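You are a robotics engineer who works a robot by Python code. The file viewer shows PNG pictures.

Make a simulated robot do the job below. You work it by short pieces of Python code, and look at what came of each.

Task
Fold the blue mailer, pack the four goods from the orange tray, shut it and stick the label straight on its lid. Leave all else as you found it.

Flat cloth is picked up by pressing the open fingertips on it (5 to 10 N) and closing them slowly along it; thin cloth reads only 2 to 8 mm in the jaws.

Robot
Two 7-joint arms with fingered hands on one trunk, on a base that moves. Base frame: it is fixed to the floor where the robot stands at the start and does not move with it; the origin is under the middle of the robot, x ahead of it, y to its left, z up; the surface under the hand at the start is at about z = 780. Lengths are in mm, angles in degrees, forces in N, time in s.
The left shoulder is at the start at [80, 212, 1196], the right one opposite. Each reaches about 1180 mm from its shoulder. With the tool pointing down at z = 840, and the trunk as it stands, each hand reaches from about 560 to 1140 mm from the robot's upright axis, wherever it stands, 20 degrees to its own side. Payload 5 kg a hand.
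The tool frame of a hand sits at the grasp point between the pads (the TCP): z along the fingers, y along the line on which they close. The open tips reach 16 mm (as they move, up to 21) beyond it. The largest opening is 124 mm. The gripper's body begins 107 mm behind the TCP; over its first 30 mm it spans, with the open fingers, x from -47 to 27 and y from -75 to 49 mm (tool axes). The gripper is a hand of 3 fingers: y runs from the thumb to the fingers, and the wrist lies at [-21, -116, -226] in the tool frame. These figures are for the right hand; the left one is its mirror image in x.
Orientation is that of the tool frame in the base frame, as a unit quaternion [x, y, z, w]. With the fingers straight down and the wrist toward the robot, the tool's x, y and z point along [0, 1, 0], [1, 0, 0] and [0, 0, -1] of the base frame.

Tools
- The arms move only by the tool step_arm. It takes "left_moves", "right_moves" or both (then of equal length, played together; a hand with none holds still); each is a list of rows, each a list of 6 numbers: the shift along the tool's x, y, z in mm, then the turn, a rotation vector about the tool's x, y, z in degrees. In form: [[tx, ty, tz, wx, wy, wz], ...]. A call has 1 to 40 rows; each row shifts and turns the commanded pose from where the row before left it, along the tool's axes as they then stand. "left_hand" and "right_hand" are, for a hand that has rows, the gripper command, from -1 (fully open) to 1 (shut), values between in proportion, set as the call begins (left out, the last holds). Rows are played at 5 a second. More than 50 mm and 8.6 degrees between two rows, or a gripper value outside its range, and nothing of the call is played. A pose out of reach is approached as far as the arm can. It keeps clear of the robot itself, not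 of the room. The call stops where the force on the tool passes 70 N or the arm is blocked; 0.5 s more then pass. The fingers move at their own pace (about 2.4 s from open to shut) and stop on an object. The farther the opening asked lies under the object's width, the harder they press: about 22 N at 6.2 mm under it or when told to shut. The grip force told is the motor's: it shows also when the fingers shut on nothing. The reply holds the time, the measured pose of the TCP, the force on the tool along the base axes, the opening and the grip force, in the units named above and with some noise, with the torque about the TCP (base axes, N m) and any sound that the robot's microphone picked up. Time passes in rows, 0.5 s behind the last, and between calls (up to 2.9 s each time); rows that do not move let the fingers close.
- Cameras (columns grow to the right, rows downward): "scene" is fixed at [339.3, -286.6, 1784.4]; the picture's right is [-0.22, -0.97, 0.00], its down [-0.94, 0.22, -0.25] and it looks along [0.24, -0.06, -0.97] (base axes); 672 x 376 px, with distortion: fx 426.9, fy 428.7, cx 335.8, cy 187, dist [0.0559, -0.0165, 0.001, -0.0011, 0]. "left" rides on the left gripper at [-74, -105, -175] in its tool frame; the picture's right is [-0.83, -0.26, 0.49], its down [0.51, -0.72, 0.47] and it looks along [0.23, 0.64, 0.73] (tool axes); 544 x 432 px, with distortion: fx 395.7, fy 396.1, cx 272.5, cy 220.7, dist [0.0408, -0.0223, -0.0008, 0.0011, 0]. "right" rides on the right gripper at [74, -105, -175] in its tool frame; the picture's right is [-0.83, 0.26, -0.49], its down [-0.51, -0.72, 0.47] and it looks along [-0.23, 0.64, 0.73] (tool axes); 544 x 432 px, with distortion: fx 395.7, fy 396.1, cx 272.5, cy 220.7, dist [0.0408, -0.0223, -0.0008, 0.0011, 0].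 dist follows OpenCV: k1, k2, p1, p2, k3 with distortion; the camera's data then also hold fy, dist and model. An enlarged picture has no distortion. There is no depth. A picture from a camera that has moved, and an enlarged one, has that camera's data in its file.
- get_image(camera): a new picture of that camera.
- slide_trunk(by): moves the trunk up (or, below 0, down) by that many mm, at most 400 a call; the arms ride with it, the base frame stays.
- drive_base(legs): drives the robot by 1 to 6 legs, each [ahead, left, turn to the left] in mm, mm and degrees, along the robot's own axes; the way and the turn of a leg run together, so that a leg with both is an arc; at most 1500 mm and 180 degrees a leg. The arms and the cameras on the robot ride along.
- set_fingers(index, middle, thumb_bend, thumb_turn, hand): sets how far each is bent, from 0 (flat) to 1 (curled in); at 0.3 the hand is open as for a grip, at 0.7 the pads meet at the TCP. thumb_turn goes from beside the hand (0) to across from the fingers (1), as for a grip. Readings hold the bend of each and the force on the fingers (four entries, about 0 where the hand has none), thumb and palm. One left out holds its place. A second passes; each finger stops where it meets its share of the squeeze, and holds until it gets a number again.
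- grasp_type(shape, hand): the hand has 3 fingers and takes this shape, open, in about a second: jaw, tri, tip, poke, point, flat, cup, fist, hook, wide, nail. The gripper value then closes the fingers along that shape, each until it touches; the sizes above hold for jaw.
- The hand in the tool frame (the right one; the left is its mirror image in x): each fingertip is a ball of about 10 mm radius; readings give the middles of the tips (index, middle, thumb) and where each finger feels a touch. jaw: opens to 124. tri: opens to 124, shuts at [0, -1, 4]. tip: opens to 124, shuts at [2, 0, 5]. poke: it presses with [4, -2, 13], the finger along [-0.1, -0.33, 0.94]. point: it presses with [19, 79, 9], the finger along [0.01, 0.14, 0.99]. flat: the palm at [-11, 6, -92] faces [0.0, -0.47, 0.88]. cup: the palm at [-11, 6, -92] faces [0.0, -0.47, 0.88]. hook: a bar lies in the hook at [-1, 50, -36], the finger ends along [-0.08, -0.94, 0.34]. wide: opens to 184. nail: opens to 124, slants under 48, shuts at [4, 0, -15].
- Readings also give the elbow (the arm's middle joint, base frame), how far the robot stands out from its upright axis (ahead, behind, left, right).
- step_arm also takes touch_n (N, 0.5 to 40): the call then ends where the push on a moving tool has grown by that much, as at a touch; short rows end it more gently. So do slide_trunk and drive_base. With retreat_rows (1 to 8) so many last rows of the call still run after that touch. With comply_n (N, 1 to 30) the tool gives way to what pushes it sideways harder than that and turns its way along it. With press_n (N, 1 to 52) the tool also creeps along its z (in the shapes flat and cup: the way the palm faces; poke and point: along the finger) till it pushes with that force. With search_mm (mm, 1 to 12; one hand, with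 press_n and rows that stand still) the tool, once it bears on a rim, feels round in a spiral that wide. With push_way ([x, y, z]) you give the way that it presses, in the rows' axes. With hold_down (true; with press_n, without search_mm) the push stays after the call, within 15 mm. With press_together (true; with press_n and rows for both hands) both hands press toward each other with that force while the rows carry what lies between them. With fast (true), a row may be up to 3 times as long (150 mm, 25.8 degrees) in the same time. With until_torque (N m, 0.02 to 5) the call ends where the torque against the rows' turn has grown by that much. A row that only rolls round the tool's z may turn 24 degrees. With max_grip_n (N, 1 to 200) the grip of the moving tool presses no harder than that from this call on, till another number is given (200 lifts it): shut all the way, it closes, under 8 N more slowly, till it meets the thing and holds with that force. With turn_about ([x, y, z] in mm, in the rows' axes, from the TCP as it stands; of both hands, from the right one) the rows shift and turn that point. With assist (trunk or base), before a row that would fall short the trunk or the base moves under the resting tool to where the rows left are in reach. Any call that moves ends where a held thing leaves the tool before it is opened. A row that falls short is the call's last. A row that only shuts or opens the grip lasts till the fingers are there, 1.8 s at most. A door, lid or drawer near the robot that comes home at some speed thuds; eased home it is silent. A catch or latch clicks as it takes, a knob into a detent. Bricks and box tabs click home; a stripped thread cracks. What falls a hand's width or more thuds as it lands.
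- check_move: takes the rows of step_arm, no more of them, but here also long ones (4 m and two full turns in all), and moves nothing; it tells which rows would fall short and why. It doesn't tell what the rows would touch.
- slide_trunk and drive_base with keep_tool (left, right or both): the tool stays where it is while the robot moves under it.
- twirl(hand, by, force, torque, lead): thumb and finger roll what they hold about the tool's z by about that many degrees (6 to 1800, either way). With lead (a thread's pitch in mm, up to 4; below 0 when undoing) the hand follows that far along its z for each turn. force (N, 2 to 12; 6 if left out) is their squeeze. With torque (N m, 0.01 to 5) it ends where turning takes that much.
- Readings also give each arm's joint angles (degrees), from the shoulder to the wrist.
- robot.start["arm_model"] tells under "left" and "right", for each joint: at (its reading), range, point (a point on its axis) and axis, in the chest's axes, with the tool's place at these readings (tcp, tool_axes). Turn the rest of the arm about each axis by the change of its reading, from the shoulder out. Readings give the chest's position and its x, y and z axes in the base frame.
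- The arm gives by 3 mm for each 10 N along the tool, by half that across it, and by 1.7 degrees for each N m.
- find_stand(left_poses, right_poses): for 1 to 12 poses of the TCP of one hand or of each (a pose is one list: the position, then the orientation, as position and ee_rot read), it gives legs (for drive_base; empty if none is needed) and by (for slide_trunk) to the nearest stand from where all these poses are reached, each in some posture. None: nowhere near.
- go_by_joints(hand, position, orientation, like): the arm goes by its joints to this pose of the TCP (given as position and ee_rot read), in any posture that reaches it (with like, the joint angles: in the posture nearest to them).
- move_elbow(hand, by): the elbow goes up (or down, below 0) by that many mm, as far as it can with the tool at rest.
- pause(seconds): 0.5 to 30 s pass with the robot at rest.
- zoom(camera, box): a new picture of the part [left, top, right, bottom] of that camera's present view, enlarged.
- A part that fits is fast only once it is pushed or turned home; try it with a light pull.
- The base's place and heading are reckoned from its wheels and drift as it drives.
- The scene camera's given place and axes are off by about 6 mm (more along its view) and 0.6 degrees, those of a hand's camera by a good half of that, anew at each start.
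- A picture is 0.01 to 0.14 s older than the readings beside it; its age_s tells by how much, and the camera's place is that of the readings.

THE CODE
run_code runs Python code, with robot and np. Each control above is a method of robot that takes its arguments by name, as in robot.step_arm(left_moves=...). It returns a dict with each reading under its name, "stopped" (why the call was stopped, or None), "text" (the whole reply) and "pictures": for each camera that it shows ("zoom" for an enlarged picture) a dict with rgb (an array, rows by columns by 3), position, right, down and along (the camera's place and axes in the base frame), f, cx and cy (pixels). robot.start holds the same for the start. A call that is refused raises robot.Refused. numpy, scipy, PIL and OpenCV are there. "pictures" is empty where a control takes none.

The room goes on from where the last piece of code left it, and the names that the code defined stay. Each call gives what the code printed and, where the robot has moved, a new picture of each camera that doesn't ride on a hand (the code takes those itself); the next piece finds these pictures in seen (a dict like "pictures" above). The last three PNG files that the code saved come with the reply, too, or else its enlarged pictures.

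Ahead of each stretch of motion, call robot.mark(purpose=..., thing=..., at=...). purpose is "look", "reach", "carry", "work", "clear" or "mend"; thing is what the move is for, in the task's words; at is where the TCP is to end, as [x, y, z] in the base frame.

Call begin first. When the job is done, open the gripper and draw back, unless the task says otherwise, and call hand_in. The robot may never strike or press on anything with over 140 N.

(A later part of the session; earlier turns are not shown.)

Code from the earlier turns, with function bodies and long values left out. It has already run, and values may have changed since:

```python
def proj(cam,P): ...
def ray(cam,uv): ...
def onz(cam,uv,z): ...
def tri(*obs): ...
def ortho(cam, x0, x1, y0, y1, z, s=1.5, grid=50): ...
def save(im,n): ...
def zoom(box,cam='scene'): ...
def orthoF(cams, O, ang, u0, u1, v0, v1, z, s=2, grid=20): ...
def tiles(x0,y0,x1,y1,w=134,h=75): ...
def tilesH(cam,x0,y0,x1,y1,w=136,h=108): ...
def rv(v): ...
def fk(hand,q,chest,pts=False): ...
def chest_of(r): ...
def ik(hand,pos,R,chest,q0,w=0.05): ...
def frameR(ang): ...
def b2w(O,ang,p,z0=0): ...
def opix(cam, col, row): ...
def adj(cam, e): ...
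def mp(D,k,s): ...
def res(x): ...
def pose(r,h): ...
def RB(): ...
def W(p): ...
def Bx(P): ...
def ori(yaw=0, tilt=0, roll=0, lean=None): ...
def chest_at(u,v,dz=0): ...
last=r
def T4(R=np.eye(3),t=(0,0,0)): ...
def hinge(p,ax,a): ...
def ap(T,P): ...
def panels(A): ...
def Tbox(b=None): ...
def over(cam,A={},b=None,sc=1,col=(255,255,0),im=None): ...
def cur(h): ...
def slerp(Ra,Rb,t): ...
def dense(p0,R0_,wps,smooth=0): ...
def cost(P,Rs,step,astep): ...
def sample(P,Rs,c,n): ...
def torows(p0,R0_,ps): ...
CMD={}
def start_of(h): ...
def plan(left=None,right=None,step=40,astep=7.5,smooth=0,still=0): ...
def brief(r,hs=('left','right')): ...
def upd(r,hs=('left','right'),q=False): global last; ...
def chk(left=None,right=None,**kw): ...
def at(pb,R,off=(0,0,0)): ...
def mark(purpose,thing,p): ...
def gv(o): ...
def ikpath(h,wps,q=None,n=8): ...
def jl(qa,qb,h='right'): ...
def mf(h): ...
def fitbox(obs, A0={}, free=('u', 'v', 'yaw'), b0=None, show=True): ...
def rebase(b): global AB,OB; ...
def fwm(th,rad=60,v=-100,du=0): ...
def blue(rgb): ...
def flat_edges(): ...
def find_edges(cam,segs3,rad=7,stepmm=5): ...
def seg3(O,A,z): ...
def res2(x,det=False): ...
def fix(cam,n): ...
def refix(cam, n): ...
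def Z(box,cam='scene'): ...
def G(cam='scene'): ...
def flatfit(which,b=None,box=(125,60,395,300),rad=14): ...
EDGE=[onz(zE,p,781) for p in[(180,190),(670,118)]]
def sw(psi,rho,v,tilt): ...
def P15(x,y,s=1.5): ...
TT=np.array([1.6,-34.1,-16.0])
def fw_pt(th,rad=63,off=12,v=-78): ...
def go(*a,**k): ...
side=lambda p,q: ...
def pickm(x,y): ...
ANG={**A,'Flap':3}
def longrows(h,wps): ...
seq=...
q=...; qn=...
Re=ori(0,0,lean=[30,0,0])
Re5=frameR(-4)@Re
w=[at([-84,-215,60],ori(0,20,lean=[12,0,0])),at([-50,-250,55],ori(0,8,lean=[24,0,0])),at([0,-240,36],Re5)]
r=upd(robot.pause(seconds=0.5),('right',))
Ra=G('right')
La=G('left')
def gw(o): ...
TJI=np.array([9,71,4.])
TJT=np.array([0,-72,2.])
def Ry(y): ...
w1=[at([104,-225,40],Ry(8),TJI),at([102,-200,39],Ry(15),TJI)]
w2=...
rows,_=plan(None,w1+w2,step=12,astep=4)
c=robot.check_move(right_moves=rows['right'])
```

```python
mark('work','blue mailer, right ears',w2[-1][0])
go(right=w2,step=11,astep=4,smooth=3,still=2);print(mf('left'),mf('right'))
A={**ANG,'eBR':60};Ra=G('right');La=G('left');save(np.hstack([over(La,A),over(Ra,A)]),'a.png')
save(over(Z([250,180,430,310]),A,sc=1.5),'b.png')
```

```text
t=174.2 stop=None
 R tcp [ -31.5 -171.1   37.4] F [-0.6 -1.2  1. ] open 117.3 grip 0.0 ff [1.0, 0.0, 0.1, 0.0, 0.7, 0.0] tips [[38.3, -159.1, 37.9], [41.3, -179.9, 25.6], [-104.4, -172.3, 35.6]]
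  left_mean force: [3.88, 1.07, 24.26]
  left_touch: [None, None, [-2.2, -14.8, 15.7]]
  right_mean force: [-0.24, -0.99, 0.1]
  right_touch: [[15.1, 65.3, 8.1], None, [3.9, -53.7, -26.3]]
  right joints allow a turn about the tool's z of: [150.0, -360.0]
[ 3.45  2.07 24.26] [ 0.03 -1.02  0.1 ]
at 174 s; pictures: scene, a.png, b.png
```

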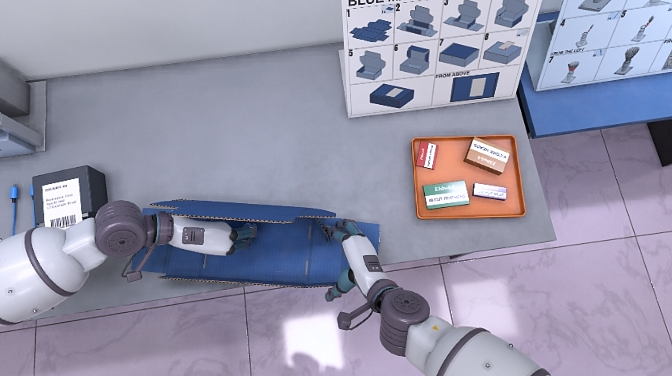

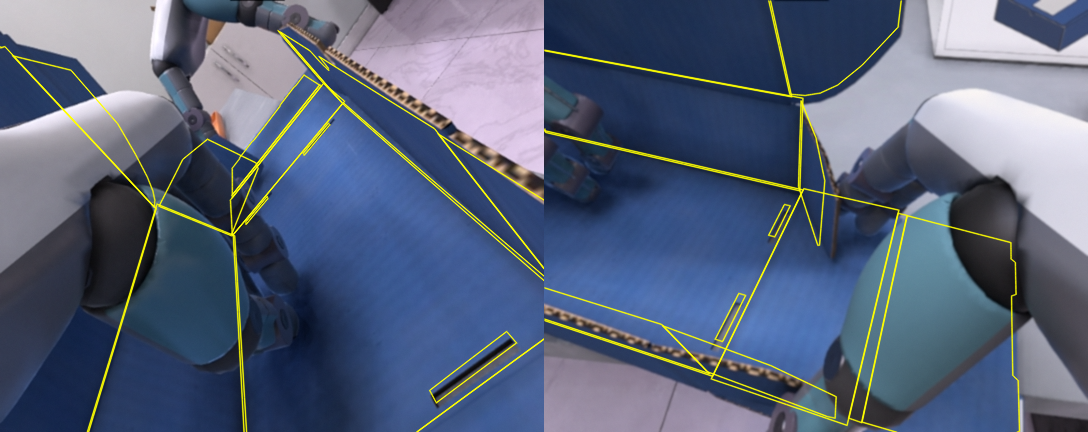

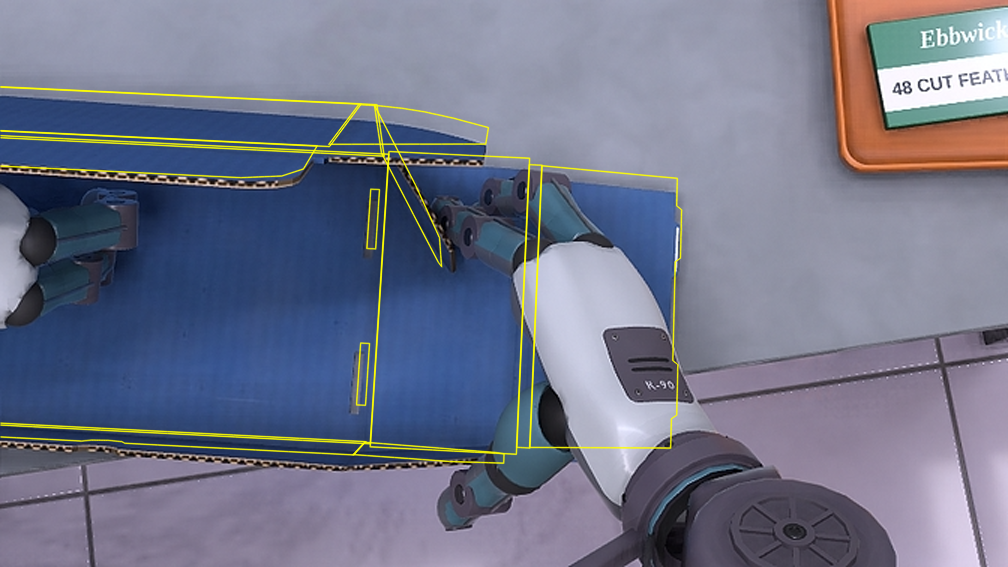

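```python
w=[at([-18,-172,35],Ry(-1)),at([-4,-167,34],Ry(-4))]
go(right=w,step=5,right_hand=gw(52),still=4);print(mf('right'),last['right_fingertips'])
A={**ANG,'eBR':62,'eFR':60};bb=dict(u=-1.5,yaw=-1.2);Ra=G('right');La=G('left');save(np.hstack([over(La,A,bb),over(Ra,A,bb)]),'a.png')
save(over(Z([250,180,430,310]),A,bb,sc=1.5),'b.png')
```

```text
t=176.8 stop=None
 R tcp [  -3.2 -168.4   34.6] F [-0.1 -1.7 -0.5] open 33.9 grip 4.9 ff [1.0, 0.1, 0.1, 0.0, 0.8, 0.1] tips [[22.5, -162.0, 35.8], [7.9, -181.8, 24.0], [-26.1, -166.6, 34.1]]
  left_mean force: [2.68, 2.82, 24.88]
  left_touch: [None, None, [-1.8, -16.3, 15.4]]
  right_mean force: [-0.49, -0.7, 0.01]
  right_touch: [[14.5, 19.7, 6.9], None, [7.5, -19.1, 5.6]]
  right joints allow a turn about the tool's z of: [140.0, -360.0]
[-0.28 -0.81  0.01] [[7.7, 25.2, 3.1], [-16.2, 12.0, 3.0], [-0.1, -22.9, 0.6]]
at 177 s; pictures: scene, a.png, b.png
```

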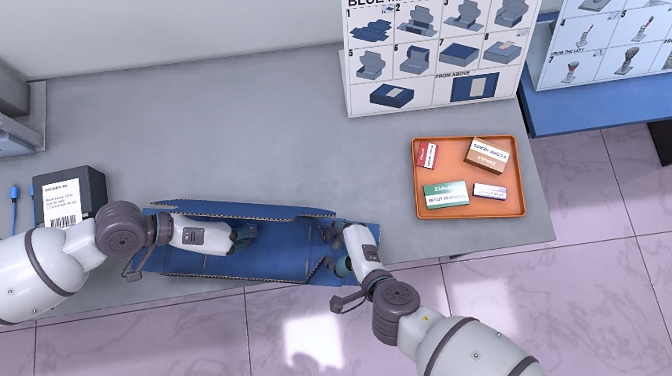

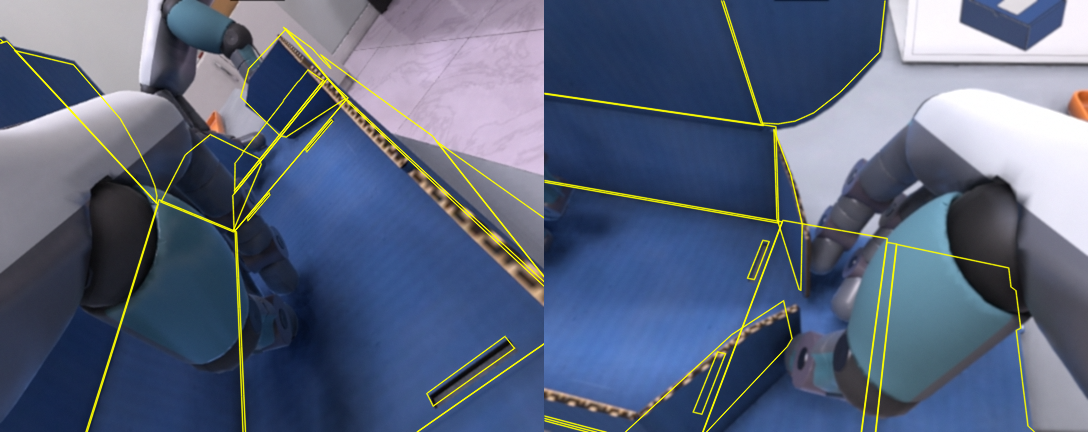

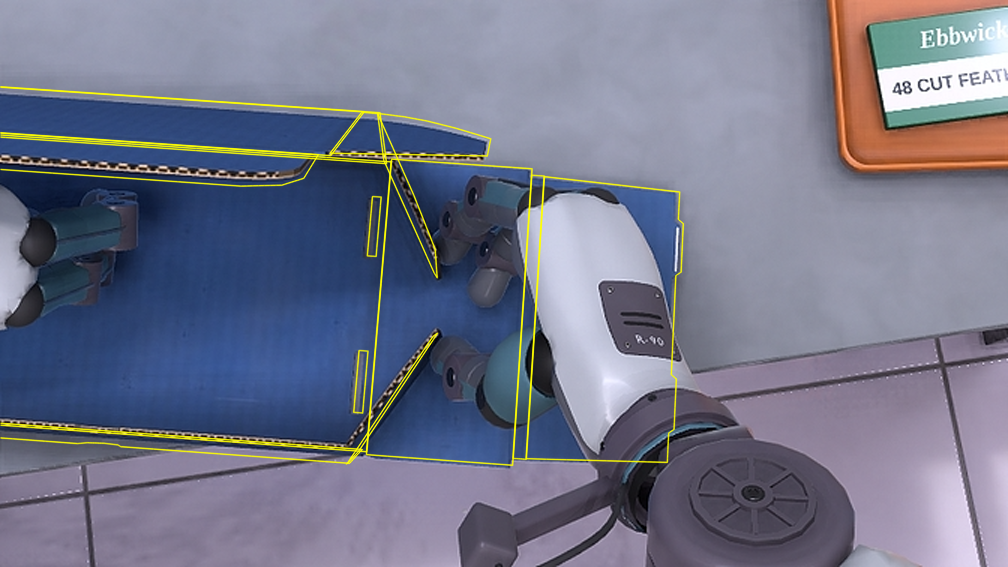

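```python
w=[at([-3,-140,35],Ry(-4))]
go(right=w,step=5,right_hand=0.15,still=2);print(mf('right'),last['right_fingertips'],last['right_bend'])
```

```text
t=179.4 stop=None
 R tcp [  -3.2 -140.9   33.6] F [-0.1 -2.9  0.1] open 86.6 grip 0.1 ff [2.0, 0.0, 0.0, 0.1, 1.5, 0.0] tips [[50.2, -135.2, 33.2], [45.2, -155.8, 21.6], [-59.0, -136.4, 29.8]]
  left_mean force: [1.61, 3.57, 24.85]
  left_touch: [None, None, [-2.1, -15.9, 16.7]]
  right_mean force: [-0.89, -3.35, -0.19]
  right_touch: [[15.1, 50.8, 9.0], None, [6.6, -52.9, 8.3]]
  right joints allow a turn about the tool's z of: [130.0, -360.0]
[ 0.04 -3.47 -0.19] [[8.0, 52.9, 5.0], [-15.9, 49.3, 4.6], [-1.4, -56.0, 3.7]] [0.42, 0.45, 0.41, 0.99]
at 180 s; pictures: scene
```

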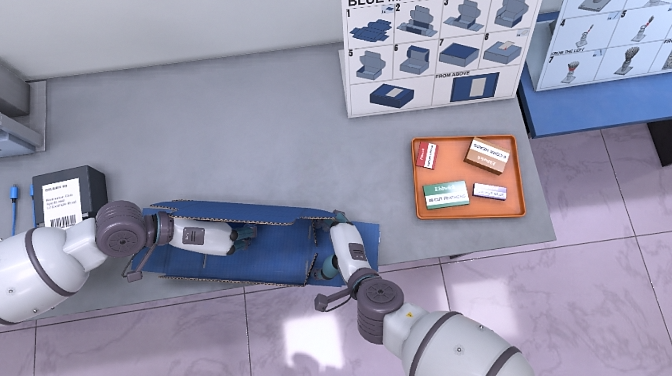

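```python
r=upd(robot.set_fingers(index=0.53,middle=0.53,thumb_bend=0.53,hand='right'),('right',));print(r['right_fingertips'])
w=[at([-3,-112,34],Ry(-5))]
mark('work','blue mailer, right ears',at([-3,-95,34],Ry(-5))[0])
go(right=w,step=8,still=2);print(mf('right'),last['right_fingertips'])
A={**ANG,'eBR':112,'eFR':112};Ra=G('right');La=G('left');save(np.hstack([over(La,A,bb),over(Ra,A,bb)]),'a.png')
save(over(Z([250,180,430,310]),A,bb,sc=1.5),'b.png')
```

```text
t=180.6 stop=None
 R tcp [  -3.6 -142.    34.6] F [-0.6 -3.1  0.5] open 71.5 grip 1.0 ff [1.4, 0.0, 0.0, 0.0, 1.1, 0.1] tips [[42.8, -134.8, 34.8], [31.0, -155.0, 23.0], [-43.5, -135.2, 32.4]]
  left_mean force: [2.41, 2.78, 24.42]
  left_touch: [None, None, [-2.3, -16.1, 15.7]]
  right_mean force: [-0.63, -2.44, 0.08]
  right_touch: [[14.9, 49.0, 15.4], None, [8.7, -43.8, 15.1]]
[[9.1, 45.8, 5.1], [-15.0, 35.5, 4.8], [2.4, -40.2, 3.9]]
t=181.9 stop=None
 R tcp [  -3.  -113.9   34.4] F [-0.4 -1.7  0. ] open 73.0 grip 1.0 ff [1.0, 0.1, 0.0, 0.0, 0.9, 0.0] tips [[45.3, -108.2, 34.4], [31.4, -127.8, 22.9], [-43.0, -105.7, 32.1]]
  left_mean force: [2.37, 2.45, 24.36]
  left_touch: [None, None, [-1.9, -15.9, 16.2]]
  right_mean force: [-0.54, -2.06, 0.17]
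  right_touch: [[15.0, 50.1, 16.3], None, [9.2, -45.8, 15.8]]
  right joints allow a turn about the tool's z of: [120.0, -360.0]
[ 0.03 -2.13  0.17] [[8.8, 47.5, 5.3], [-15.0, 35.5, 4.8], [2.6, -40.6, 4.1]]
at 182 s; pictures: scene, a.png, b.png
```

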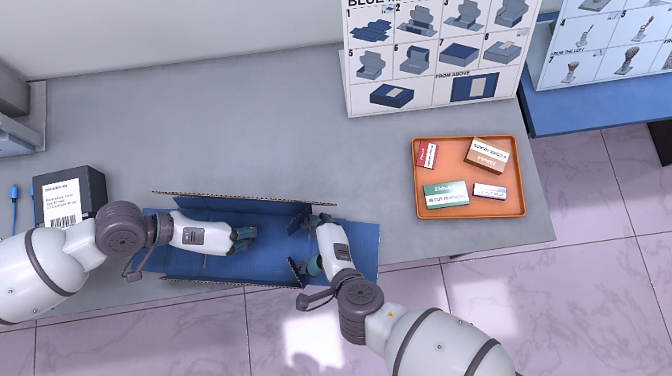

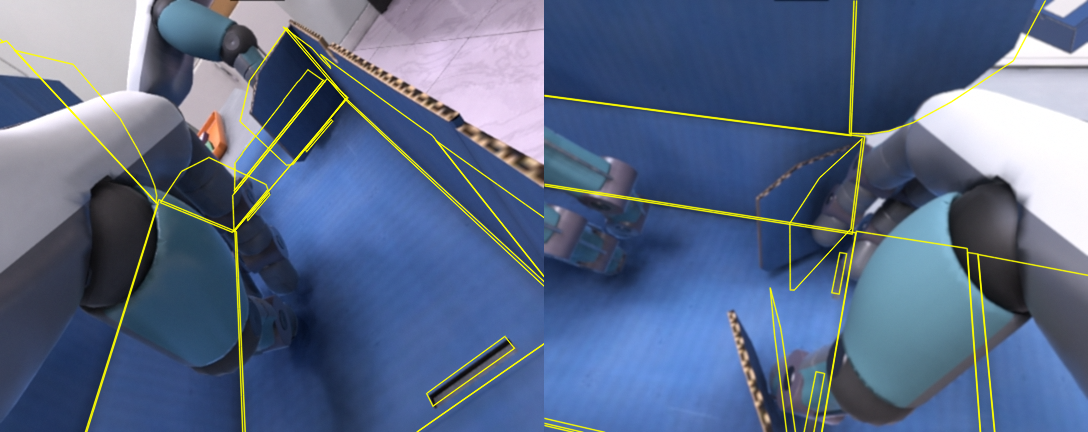

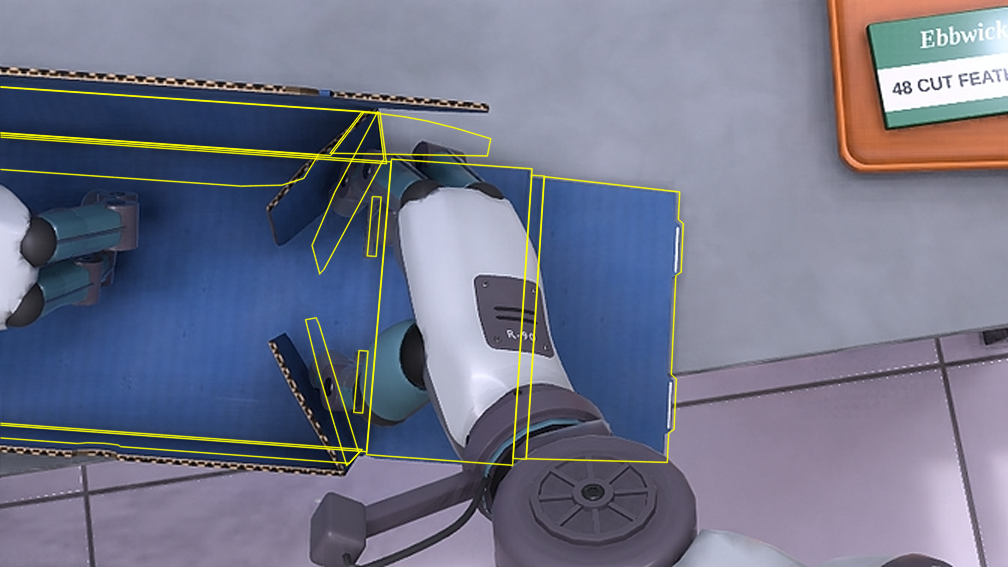

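```python
go(right=[at([-4,-102,34],Ry(-4))],step=6,still=2,q=True);print(mf('right'))
upd(robot.pause(seconds=6),q=True);print(mf('right'))
za=Z([250,180,430,310])
w=[at([-4,-185,36],Ry(-3)),at([-15,-235,50],frameR(10)@ori(0,5,lean=[22,0,0]))]
mark('clear','blue mailer, right ears',w[-1][0])
go(right=w,step=20,smooth=10)
A=dict(F=80,B=79,Lid=16,Flap=3,eBR=80,eFR=80);Ra=G('right');La=G('left');save(np.hstack([over(La,A,bb),over(Ra,A,bb)]),'a.png')
zb=Z([250,180,430,310]);save(np.vstack([over(za,{**A,'eBR':137,'eFR':135},bb,sc=1.5),over(zb,A,bb,sc=1.5)]),'b.png')
```

```text
!! right off by [ 1.4 -1.1  1. ], 0.3 deg
[-0.06 -1.61  0.16]
[-0.14 -1.08  0.17]
t=189.9 stop=stopped in row 4 (right hand): the held thing left the tool; the commanded pose is now the measured one
 R tcp [  -2.1 -134.7   35.2] F [-0.4 -1.2  0.1] open 40.6 grip 0.5 ff [0.5, 0.0, 0.0, 0.0, 0.5, 0.0] tips [[28.3, -126.4, 35.9], [32.6, -147.6, 23.8], [-27.7, -125.6, 35.3]]
  left_touch: [None, None, [-8.9, -19.7, 17.3]]
  right_touch: [[14.4, 31.2, 16.1], None, [11.9, -29.6, 14.7]]
  right joints allow a turn about the tool's z of: [130.0, -360.0]
  stopped in row 4 (right hand): the held thing left the tool; the commanded pose is now the measured one
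at 190 s; pictures: scene, a.png, b.png
```

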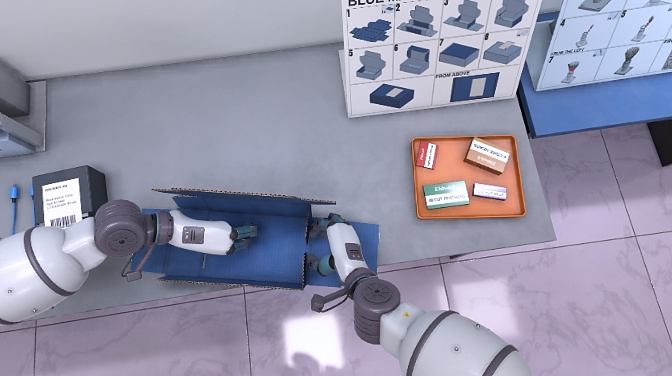

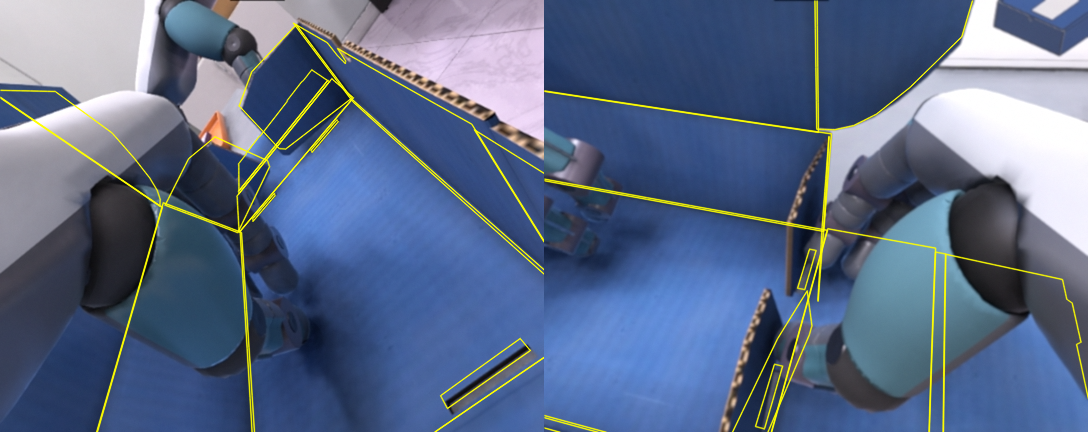

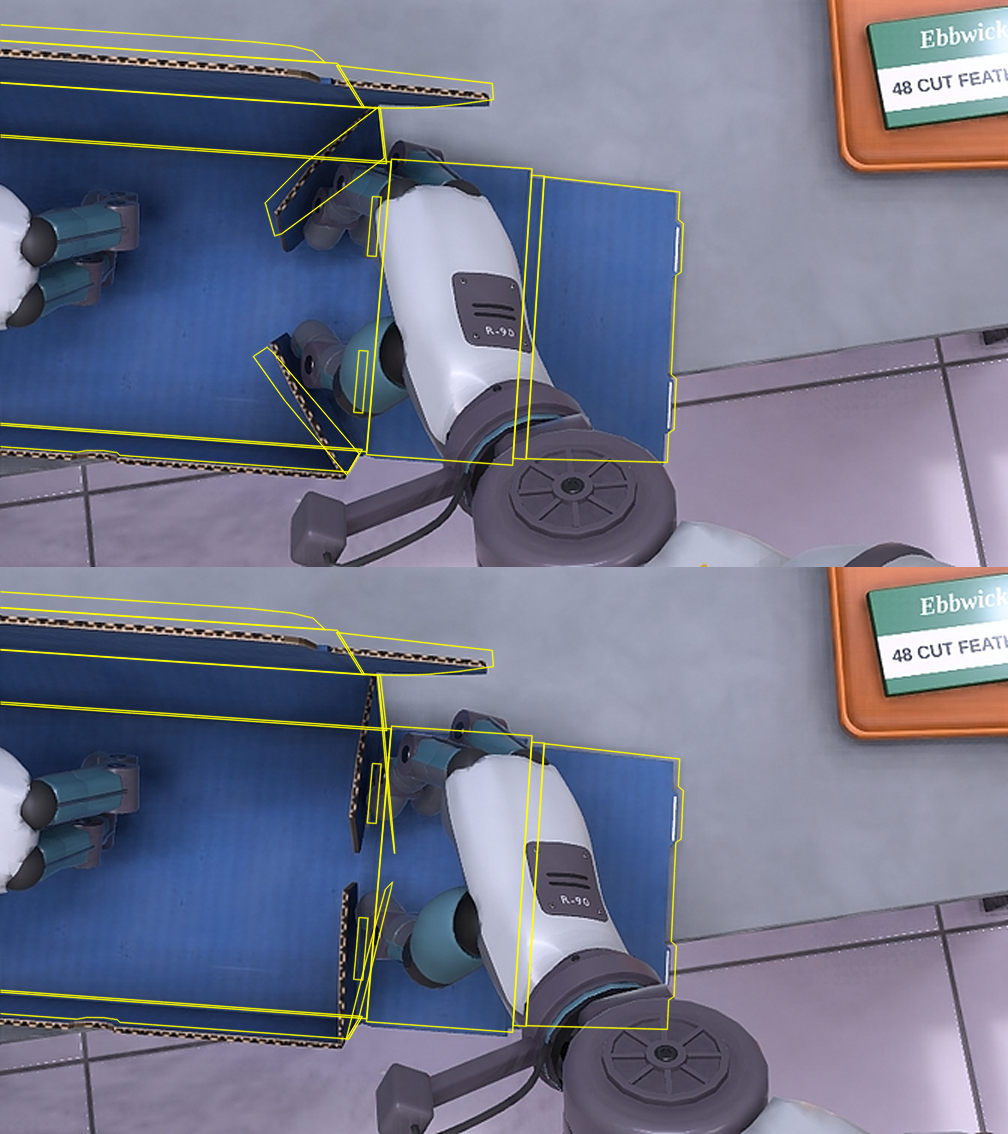

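```python
mark('work','blue mailer, right ears',at([-5,-96,34],Ry(-4))[0])
go(right=[at([-5,-104,34],Ry(-4))],step=6,right_hand=0.3,still=2);print(mf('right'),last['right_fingertips'])
A=dict(F=78,B=78,Lid=18,Flap=3,eBR=135,eFR=135);bb=dict(u=-2,v=2,yaw=-1.2)
save(over(Z([250,180,430,310]),A,bb,sc=1.5),'b.png')
```

```text
t=193.1 stop=None
 R tcp [  -5.6 -104.    34.4] F [ 0.9 -1.4  0.3] open 61.2 grip 0.5 ff [0.6, 0.1, 0.1, 0.0, 1.0, 0.0] tips [[35.3, -97.5, 34.7], [35.2, -118.2, 21.9], [-46.9, -100.0, 31.4]]
  left_mean force: [-1.28, 1.8, 5.03]
  left_touch: [None, None, [-4.0, -17.2, 16.4]]
  right_mean force: [0.09, -0.85, 0.16]
  right_touch: [[12.5, 42.5, 15.9], None, [5.0, -45.9, 14.8]]
  right joints allow a turn about the tool's z of: [120.0, -360.0]
[ 0.31 -0.79  0.16] [[8.0, 40.4, 4.4], [-16.3, 41.6, 5.0], [-0.3, -41.5, 3.2]]
at 193 s; pictures: scene, b.png
```

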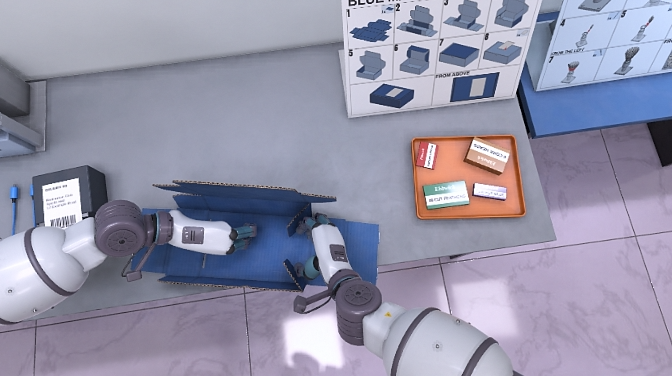

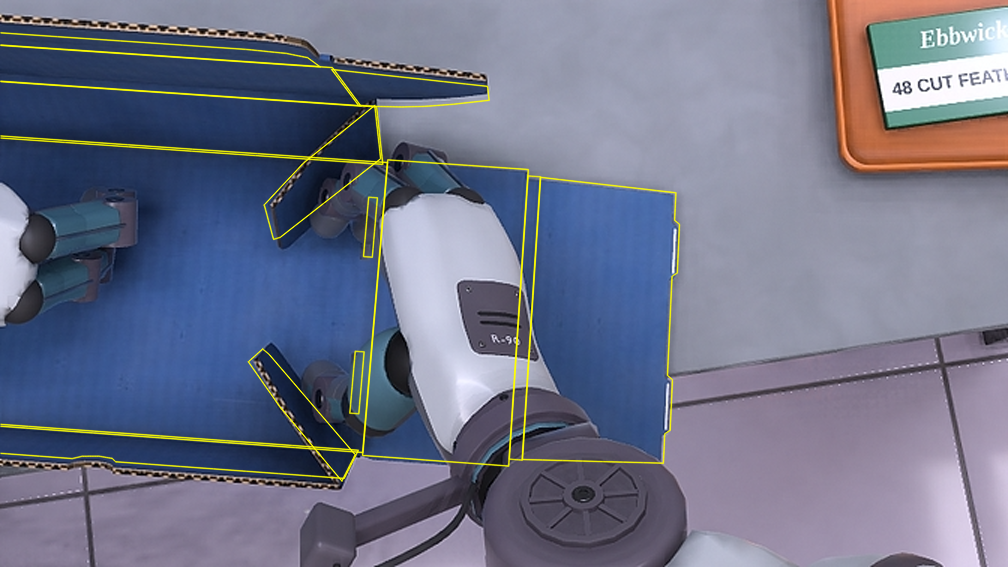

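```python
p,R=cur('left');CMD['left']=(p+[0,0,-2.5],R)
go([(p+[0,0,-12],R)],[at([-4,-96,34],Ry(-4))],step=3,still=2);print(mf('left'),mf('right'))
upd(robot.pause(seconds=7),q=True);print(mf('right'))
za=Z([250,180,430,310])
w=[at([-4,-185,36],Ry(-3)),at([-15,-235,50],frameR(10)@ori(0,5,lean=[22,0,0]))]
mark('clear','blue mailer, right ears',w[-1][0])
go(right=w,step=20,smooth=10,right_hand=0.25)
A=dict(F=75,B=77,Lid=14,Flap=3,eBR=80,eFR=80);Ra=G('right');La=G('left');save(np.hstack([over(La,A,bb),over(Ra,A,bb)]),'a.png')
zb=Z([250,180,430,310]);save(np.vstack([over(za,{**A,'eBR':140,'eFR':140},bb,sc=1.5),over(zb,A,bb,sc=1.5)]),'b.png')
```

```text
!! left off by [ 0.3 -0.1 10.4], 0.6 deg
t=195.6 stop=None
 L tcp [23.6 36.1 22.4] F [-0.6  1.2 19.6] open 3.4 grip 0.1 ff [0.0, 0.0, 0.0, 0.0, 18.7, 0.0] tips [[14.6, 24.5, 18.4], [38.5, 23.5, 26.5], [26.6, 43.2, 17.3]]
 R tcp [ -5.1 -96.8  33. ] F [-0.8 -1.2  1.1] open 61.8 grip 0.4 ff [0.6, 0.0, 0.1, 0.0, 0.6, 0.0] tips [[35.8, -90.3, 33.5], [35.7, -111.0, 20.7], [-46.4, -92.8, 30.0]]
  left_mean force: [-0.23, 3.2, 17.52]
  left_touch: [None, None, [-3.1, -14.3, 15.9]]
  right_mean force: [-0.17, -0.93, 0.61]
  right_touch: [[13.4, 48.9, 7.3], None, [4.9, -46.3, 16.2]]
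  left joints allow a turn about the tool's z of: [200.0, -20.0]
  right joints allow a turn about the tool's z of: [120.0, -360.0]
[-1.08  3.02 17.52] [ 0.09 -0.94  0.61]
[ 0.2  -0.71  0.06]
  !! right off by [-1.7 -1.2  0.4], 0.3 deg
t=204.7 stop=None
 R tcp [ -16.7 -236.2   50.4] F [-0.   0.4  0.2] open 68.2 grip 0.1 ff [0.0, 0.0, 0.1, 0.0, 0.0, 0.0] tips [[25.6, -221.6, 52.7], [29.5, -242.9, 43.5], [-61.1, -241.6, 44.4]]
  left_touch: [None, None, [-2.9, -16.1, 15.3]]
  right joints allow a turn about the tool's z of: [160.0, -360.0]
at 205 s; pictures: scene, a.png, b.png
```

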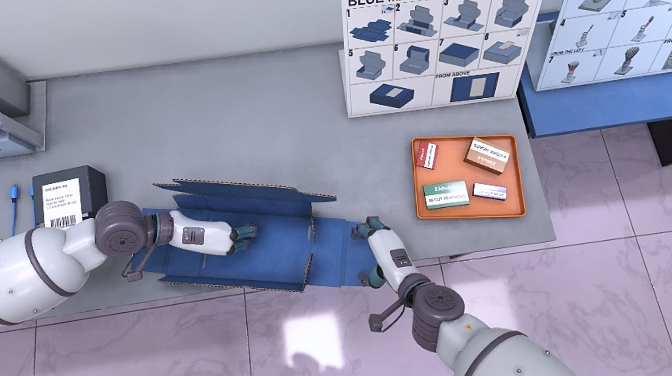

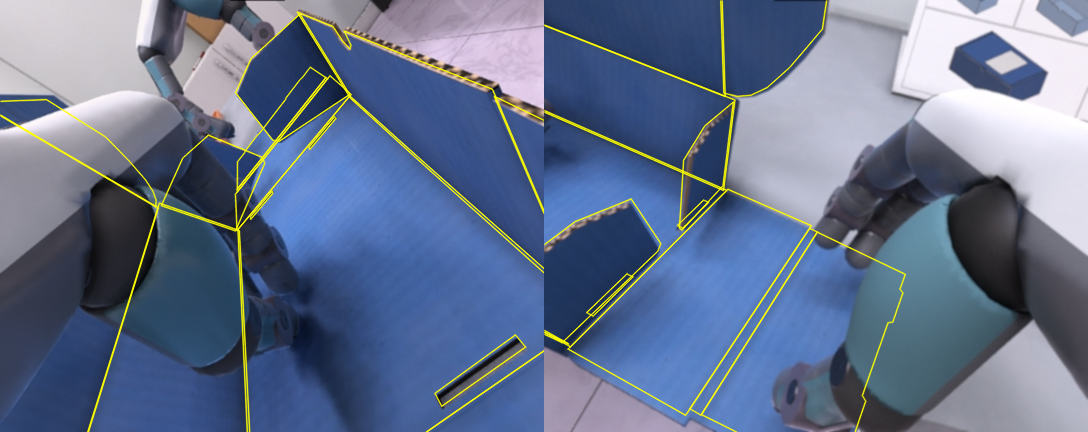

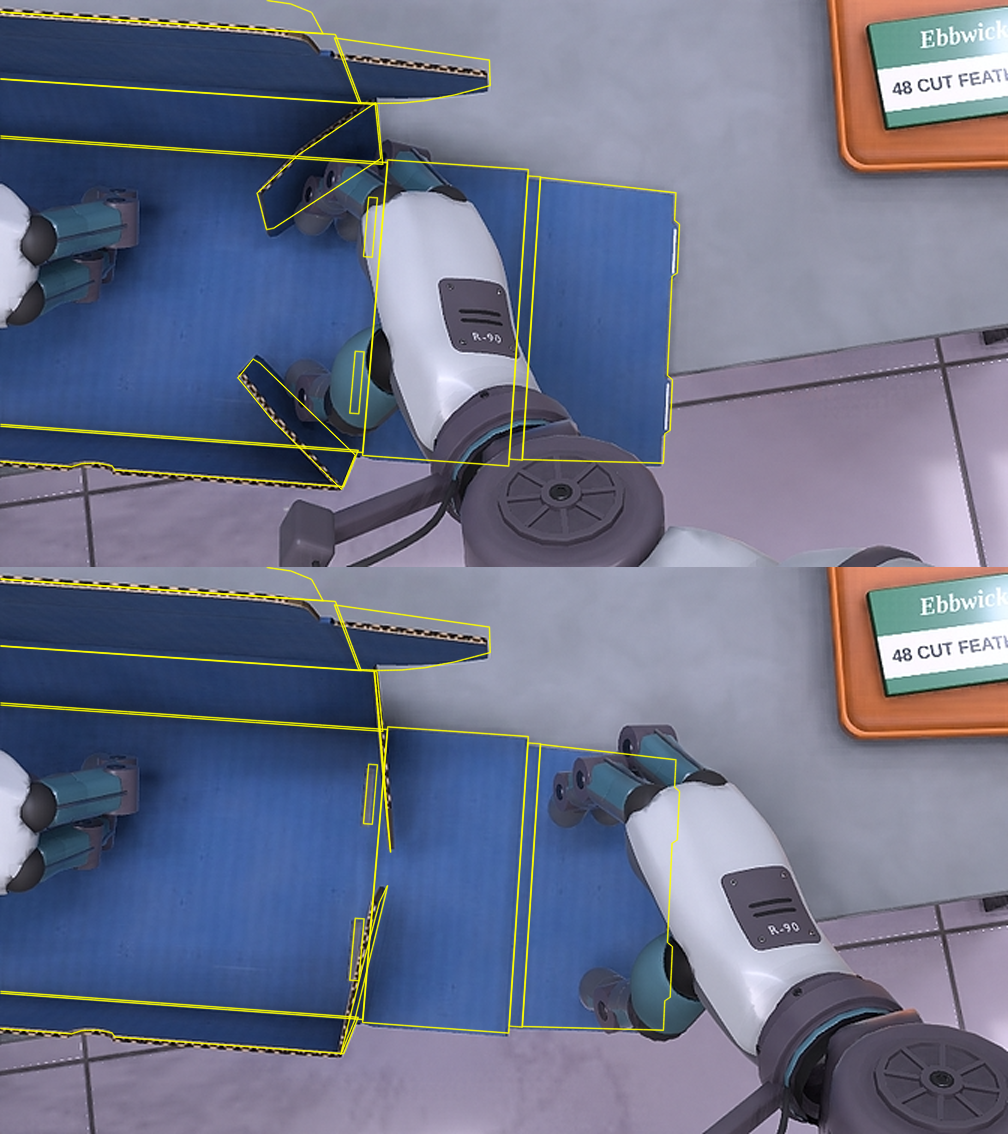

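```python
rebase(dict(u=-2,v=2,yaw=-1.3));ANG=dict(F=75,B=77,Lid=17,Flap=3,eBR=80,eFR=82);print([Bx(p) for p in EDGE],last['right_fingertips'])
TTj=np.array([0,-44,3.])
Rs=ori(88,40)
def sp(psi,rho,u,tilt=40):
    t=np.radians(psi);return at([u,-123.5-rho*np.cos(t),1+rho*np.sin(t)],ori(88,tilt),TTj)
w1=[at([-75,-300,50],ori(55,25,lean=[8,0,0]),TTj),at([-66,-315,5],Rs,TTj),at([-62,-300,-27],Rs,TTj),at([-61,-268,-28],Rs,TTj)]
w2=[sp(0,145,-60),sp(10,144,-60),sp(20,143,-58),sp(30,141,-55),sp(40,139,-50),sp(50,137,-45),sp(60,135,-40)]
rows,_=plan(None,w1+w2,step=18,smooth=6);c=robot.check_move(right_moves=rows['right']);print(c['text'])
if 'fall short' not in c['text']:
    mark('reach','blue mailer, right side wall',w1[-1][0])
    go(right=w1,step=20,smooth=6);print(last['right_joint angles'])
    save(over(G('right'),ANG),'a.png')
```

```text
box at [ 496.44 -121.64] -16.871792666164467
[array([ -47.3 , -185.85,    0.15]), array([   1.42, -408.39,    0.15])] [[7.5, 44.0, 4.5], [-16.1, 44.2, 4.9], [-0.3, -45.0, 2.5]]
every row is in reach
right fingertips at the last pose, as now bent (base frame): [[417.0, -224.0, 953.0], [440.0, -232.0, 953.0], [402.0, -293.0, 897.0]]
  !! right off by [2.  1.8 0.2], 0.2 deg
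t=208.1 stop=None
 R tcp [ -57.9 -234.4    2.8] F [ 0.1 -0.5  0.3] open 68.2 grip 0.1 ff [0.0, 0.1, 0.1, 0.0, 0.0, 0.0] tips [[-64.3, -197.7, 27.6], [-40.7, -198.0, 27.5], [-58.6, -267.3, -28.1]]
  left_touch: [None, None, [-3.5, -16.6, 16.3]]
  right joints allow a turn about the tool's z of: [270.0, -360.0]
[-55.8, 126.6, 41.1, 86.8, 17.0, 61.8, 45.2]
at 208 s; pictures: scene, a.png
```

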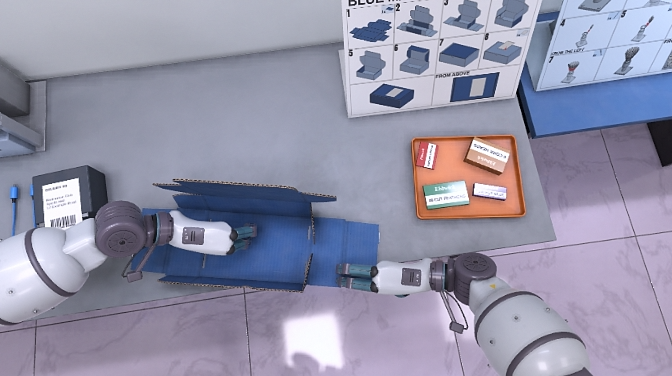

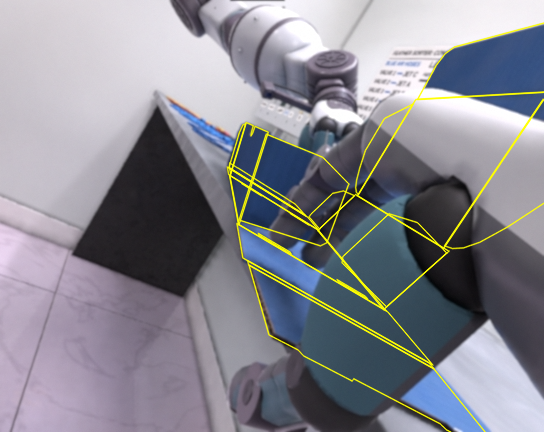

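```python
mark('work','blue mailer, right side wall',w2[-1][0])
go(right=w2,step=13,still=3);print(mf('left'),mf('right'))
A={**ANG,'SR':52,'aR':15,'bR':8};Ra=G('right');La=G('left');save(np.hstack([over(La,A),over(Ra,A)]),'a.png')
zb=Z([250,180,430,310]);save(over(zb,A,sc=1.5),'b.png')
```

```text
!! right off by [-2.3 -2.2 -1.6], 0.2 deg
t=211.6 stop=None
 R tcp [ -41.2 -161.5  146.9] F [-0.1 -0.4 -0.1] open 68.3 grip 0.1 ff [0.0, 0.0, 0.1, 0.1, 1.0, 0.1] tips [[-47.5, -124.7, 171.7], [-23.9, -125.0, 171.6], [-41.2, -194.1, 115.4]]
  left_mean force: [-0.31, -0.34, 19.7]
  left_touch: [None, None, [-3.6, -15.6, 15.8]]
  right_mean force: [-0.13, -0.81, -0.32]
  right_touch: [None, None, [0.0, -35.8, 7.6]]
  right joints allow a turn about the tool's z of: [260.0, -360.0]
[-0.2  -0.42 19.7 ] [ 0.11 -0.81 -0.32]
at 212 s; pictures: scene, a.png, b.png
```

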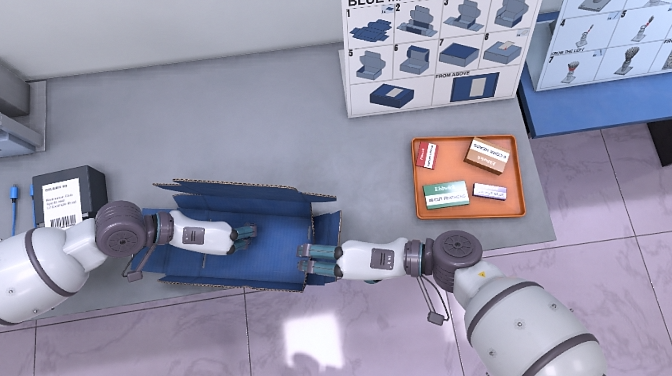

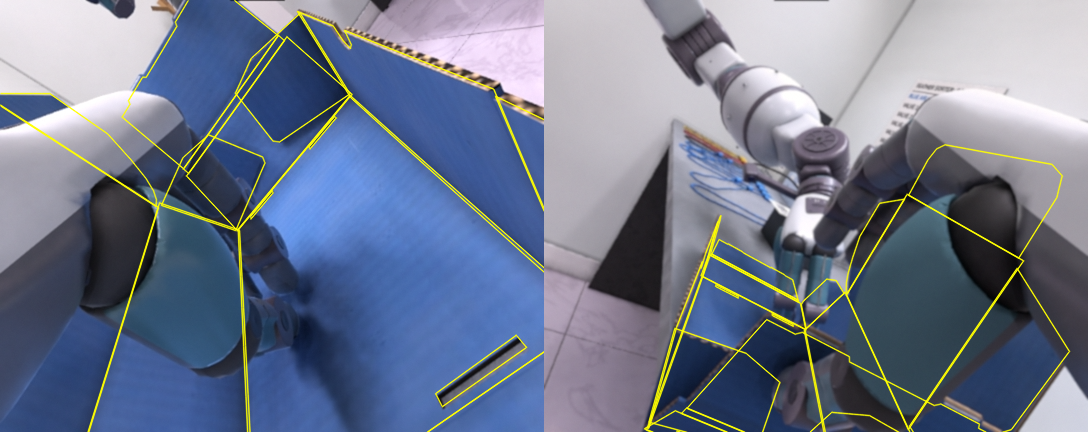

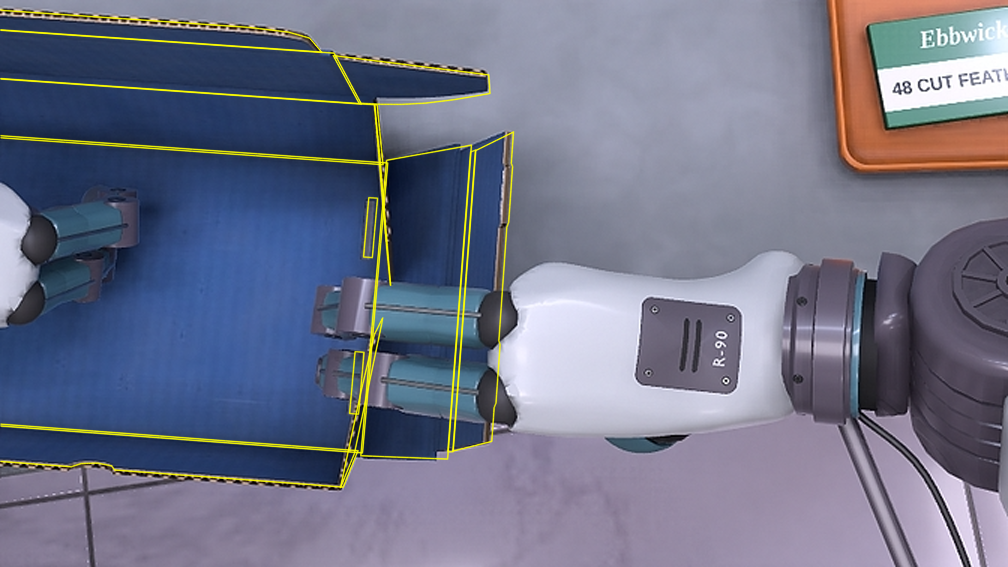

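```python
def tp(v,w,u,tilt,off): return at([u,v,w],ori(89,tilt),off)
w=[sp(70,134,-36),sp(80,132,-32),sp(90,130,-28),tp(-108,130,-25,36,TTj),tp(-94,125,-25,32,TTj)]
mark('work','blue mailer, right side wall',w[-1][0])
go(right=w,step=12,still=3);print(mf('left'),mf('right'))
A={**ANG,'SR':89,'aR':30,'bR':15,'eBR':90,'eFR':90};Ra=G('right');La=G('left');save(np.hstack([over(La,A),over(Ra,A)]),'a.png')
zb=Z([250,180,430,310]);save(over(zb,A,sc=1.5),'b.png')
```

```text
!! right off by [-2.8 -1.1 -2.1], 0.4 deg
t=214.2 stop=None
 R tcp [-27.2 -59.4 148.8] F [-1.5 -2.6  0.5] open 69.1 grip 0.0 ff [0.1, 0.0, 0.0, 0.0, 2.8, 0.0] tips [[-33.9, -19.4, 168.0], [-10.3, -19.6, 167.8], [-28.3, -96.7, 120.3]]
  left_mean force: [-0.93, 0.27, 19.28]
  left_touch: [None, None, [-3.2, -16.7, 16.7]]
  right_mean force: [-1.73, -2.04, 0.61]
  right_touch: [None, None, [1.8, -45.3, 13.0]]
  right joints allow a turn about the tool's z of: [200.0, -360.0]
[-0.97 -0.01 19.28] [-1.06 -2.45  0.61]
at 214 s; pictures: scene, a.png, b.png
```

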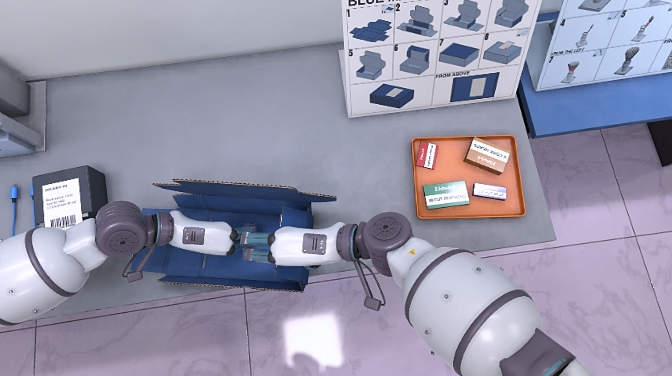

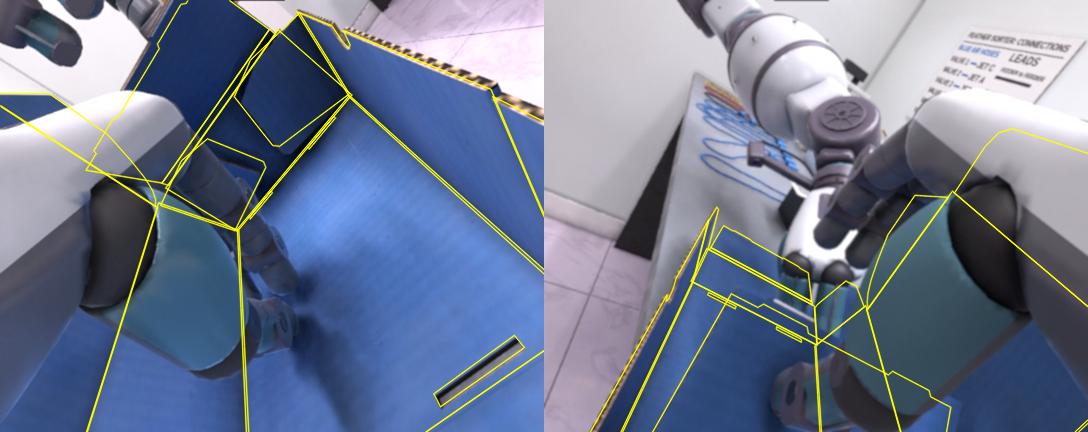

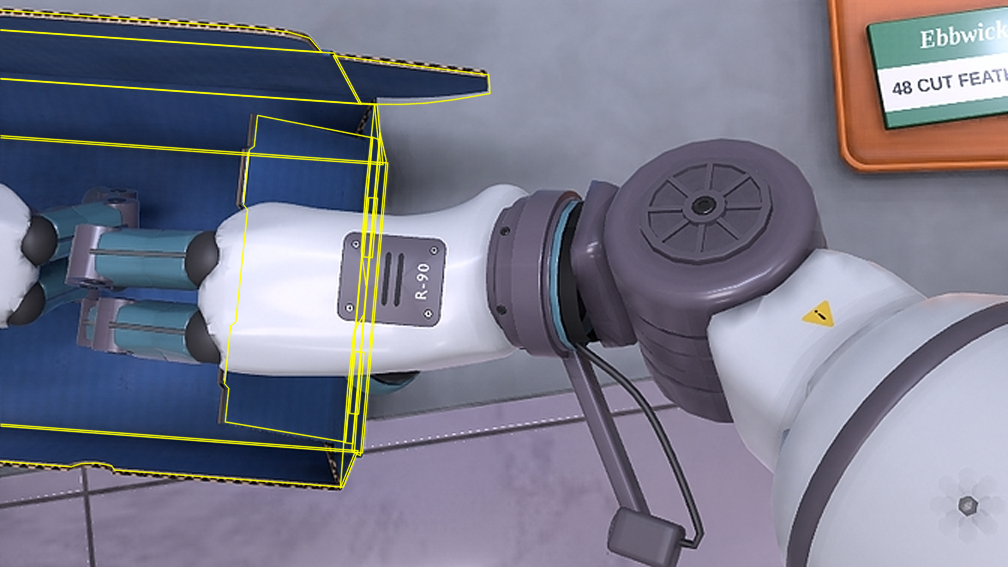

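```python
p,R=CMD['right'];CMD['right']=(p+RB()@np.array([-2.3,-0.3,-2.0]),R)
TT2=np.array([0,-24,3.5])
w=[tp(-82,113,-22,26,np.array([0,-37,3])),tp(-74,102,-20,20,np.array([0,-29,3])),tp(-72,94,-20,15,TT2)]
mark('work','blue mailer, right inner wall',w[-1][0])
go(right=w,step=7,astep=2.5,right_hand=0.68,still=3);print(mf('left'),mf('right'),last['right_fingertips'])
A={**ANG,'SR':89,'aR':60,'bR':30,'eBR':90,'eFR':90,'F':80,'B':80};Ra=G('right');La=G('left');save(np.hstack([over(La,A),over(Ra,A)]),'a.png')
zb=Z([250,180,430,310]);save(over(zb,A,sc=1.5),'b.png');z=Z([100,0,400,240],'left');save(over(z,A,sc=1.5),'c.png')
```

```text
!! right off by [-1.1  1.3  4.8], 0.3 deg
t=216.9 stop=None
 R tcp [-20.7 -48.4 108.4] F [-1.1  4.  11. ] open 28.4 grip 0.2 ff [0.0, 0.0, 0.0, 0.0, 9.8, 0.0] tips [[-27.9, -23.5, 109.4], [-3.8, -24.6, 109.9], [-21.8, -72.9, 97.4]]
  left_mean force: [-0.72, -0.64, 18.53]
  left_touch: [None, None, [-3.4, -14.8, 15.4]]
  right_mean force: [0.07, 3.3, 9.53]
  right_touch: [None, None, [5.0, -31.9, 16.7]]
  right joints allow a turn about the tool's z of: [150.0, -60.0]
[-0.5  -0.82 18.53] [-0.89  3.18  9.53] [[7.7, 24.2, 5.3], [-16.4, 23.8, 4.7], [0.7, -26.5, 4.3]]
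at 217 s; pictures: scene, a.png, b.png, c.png
```

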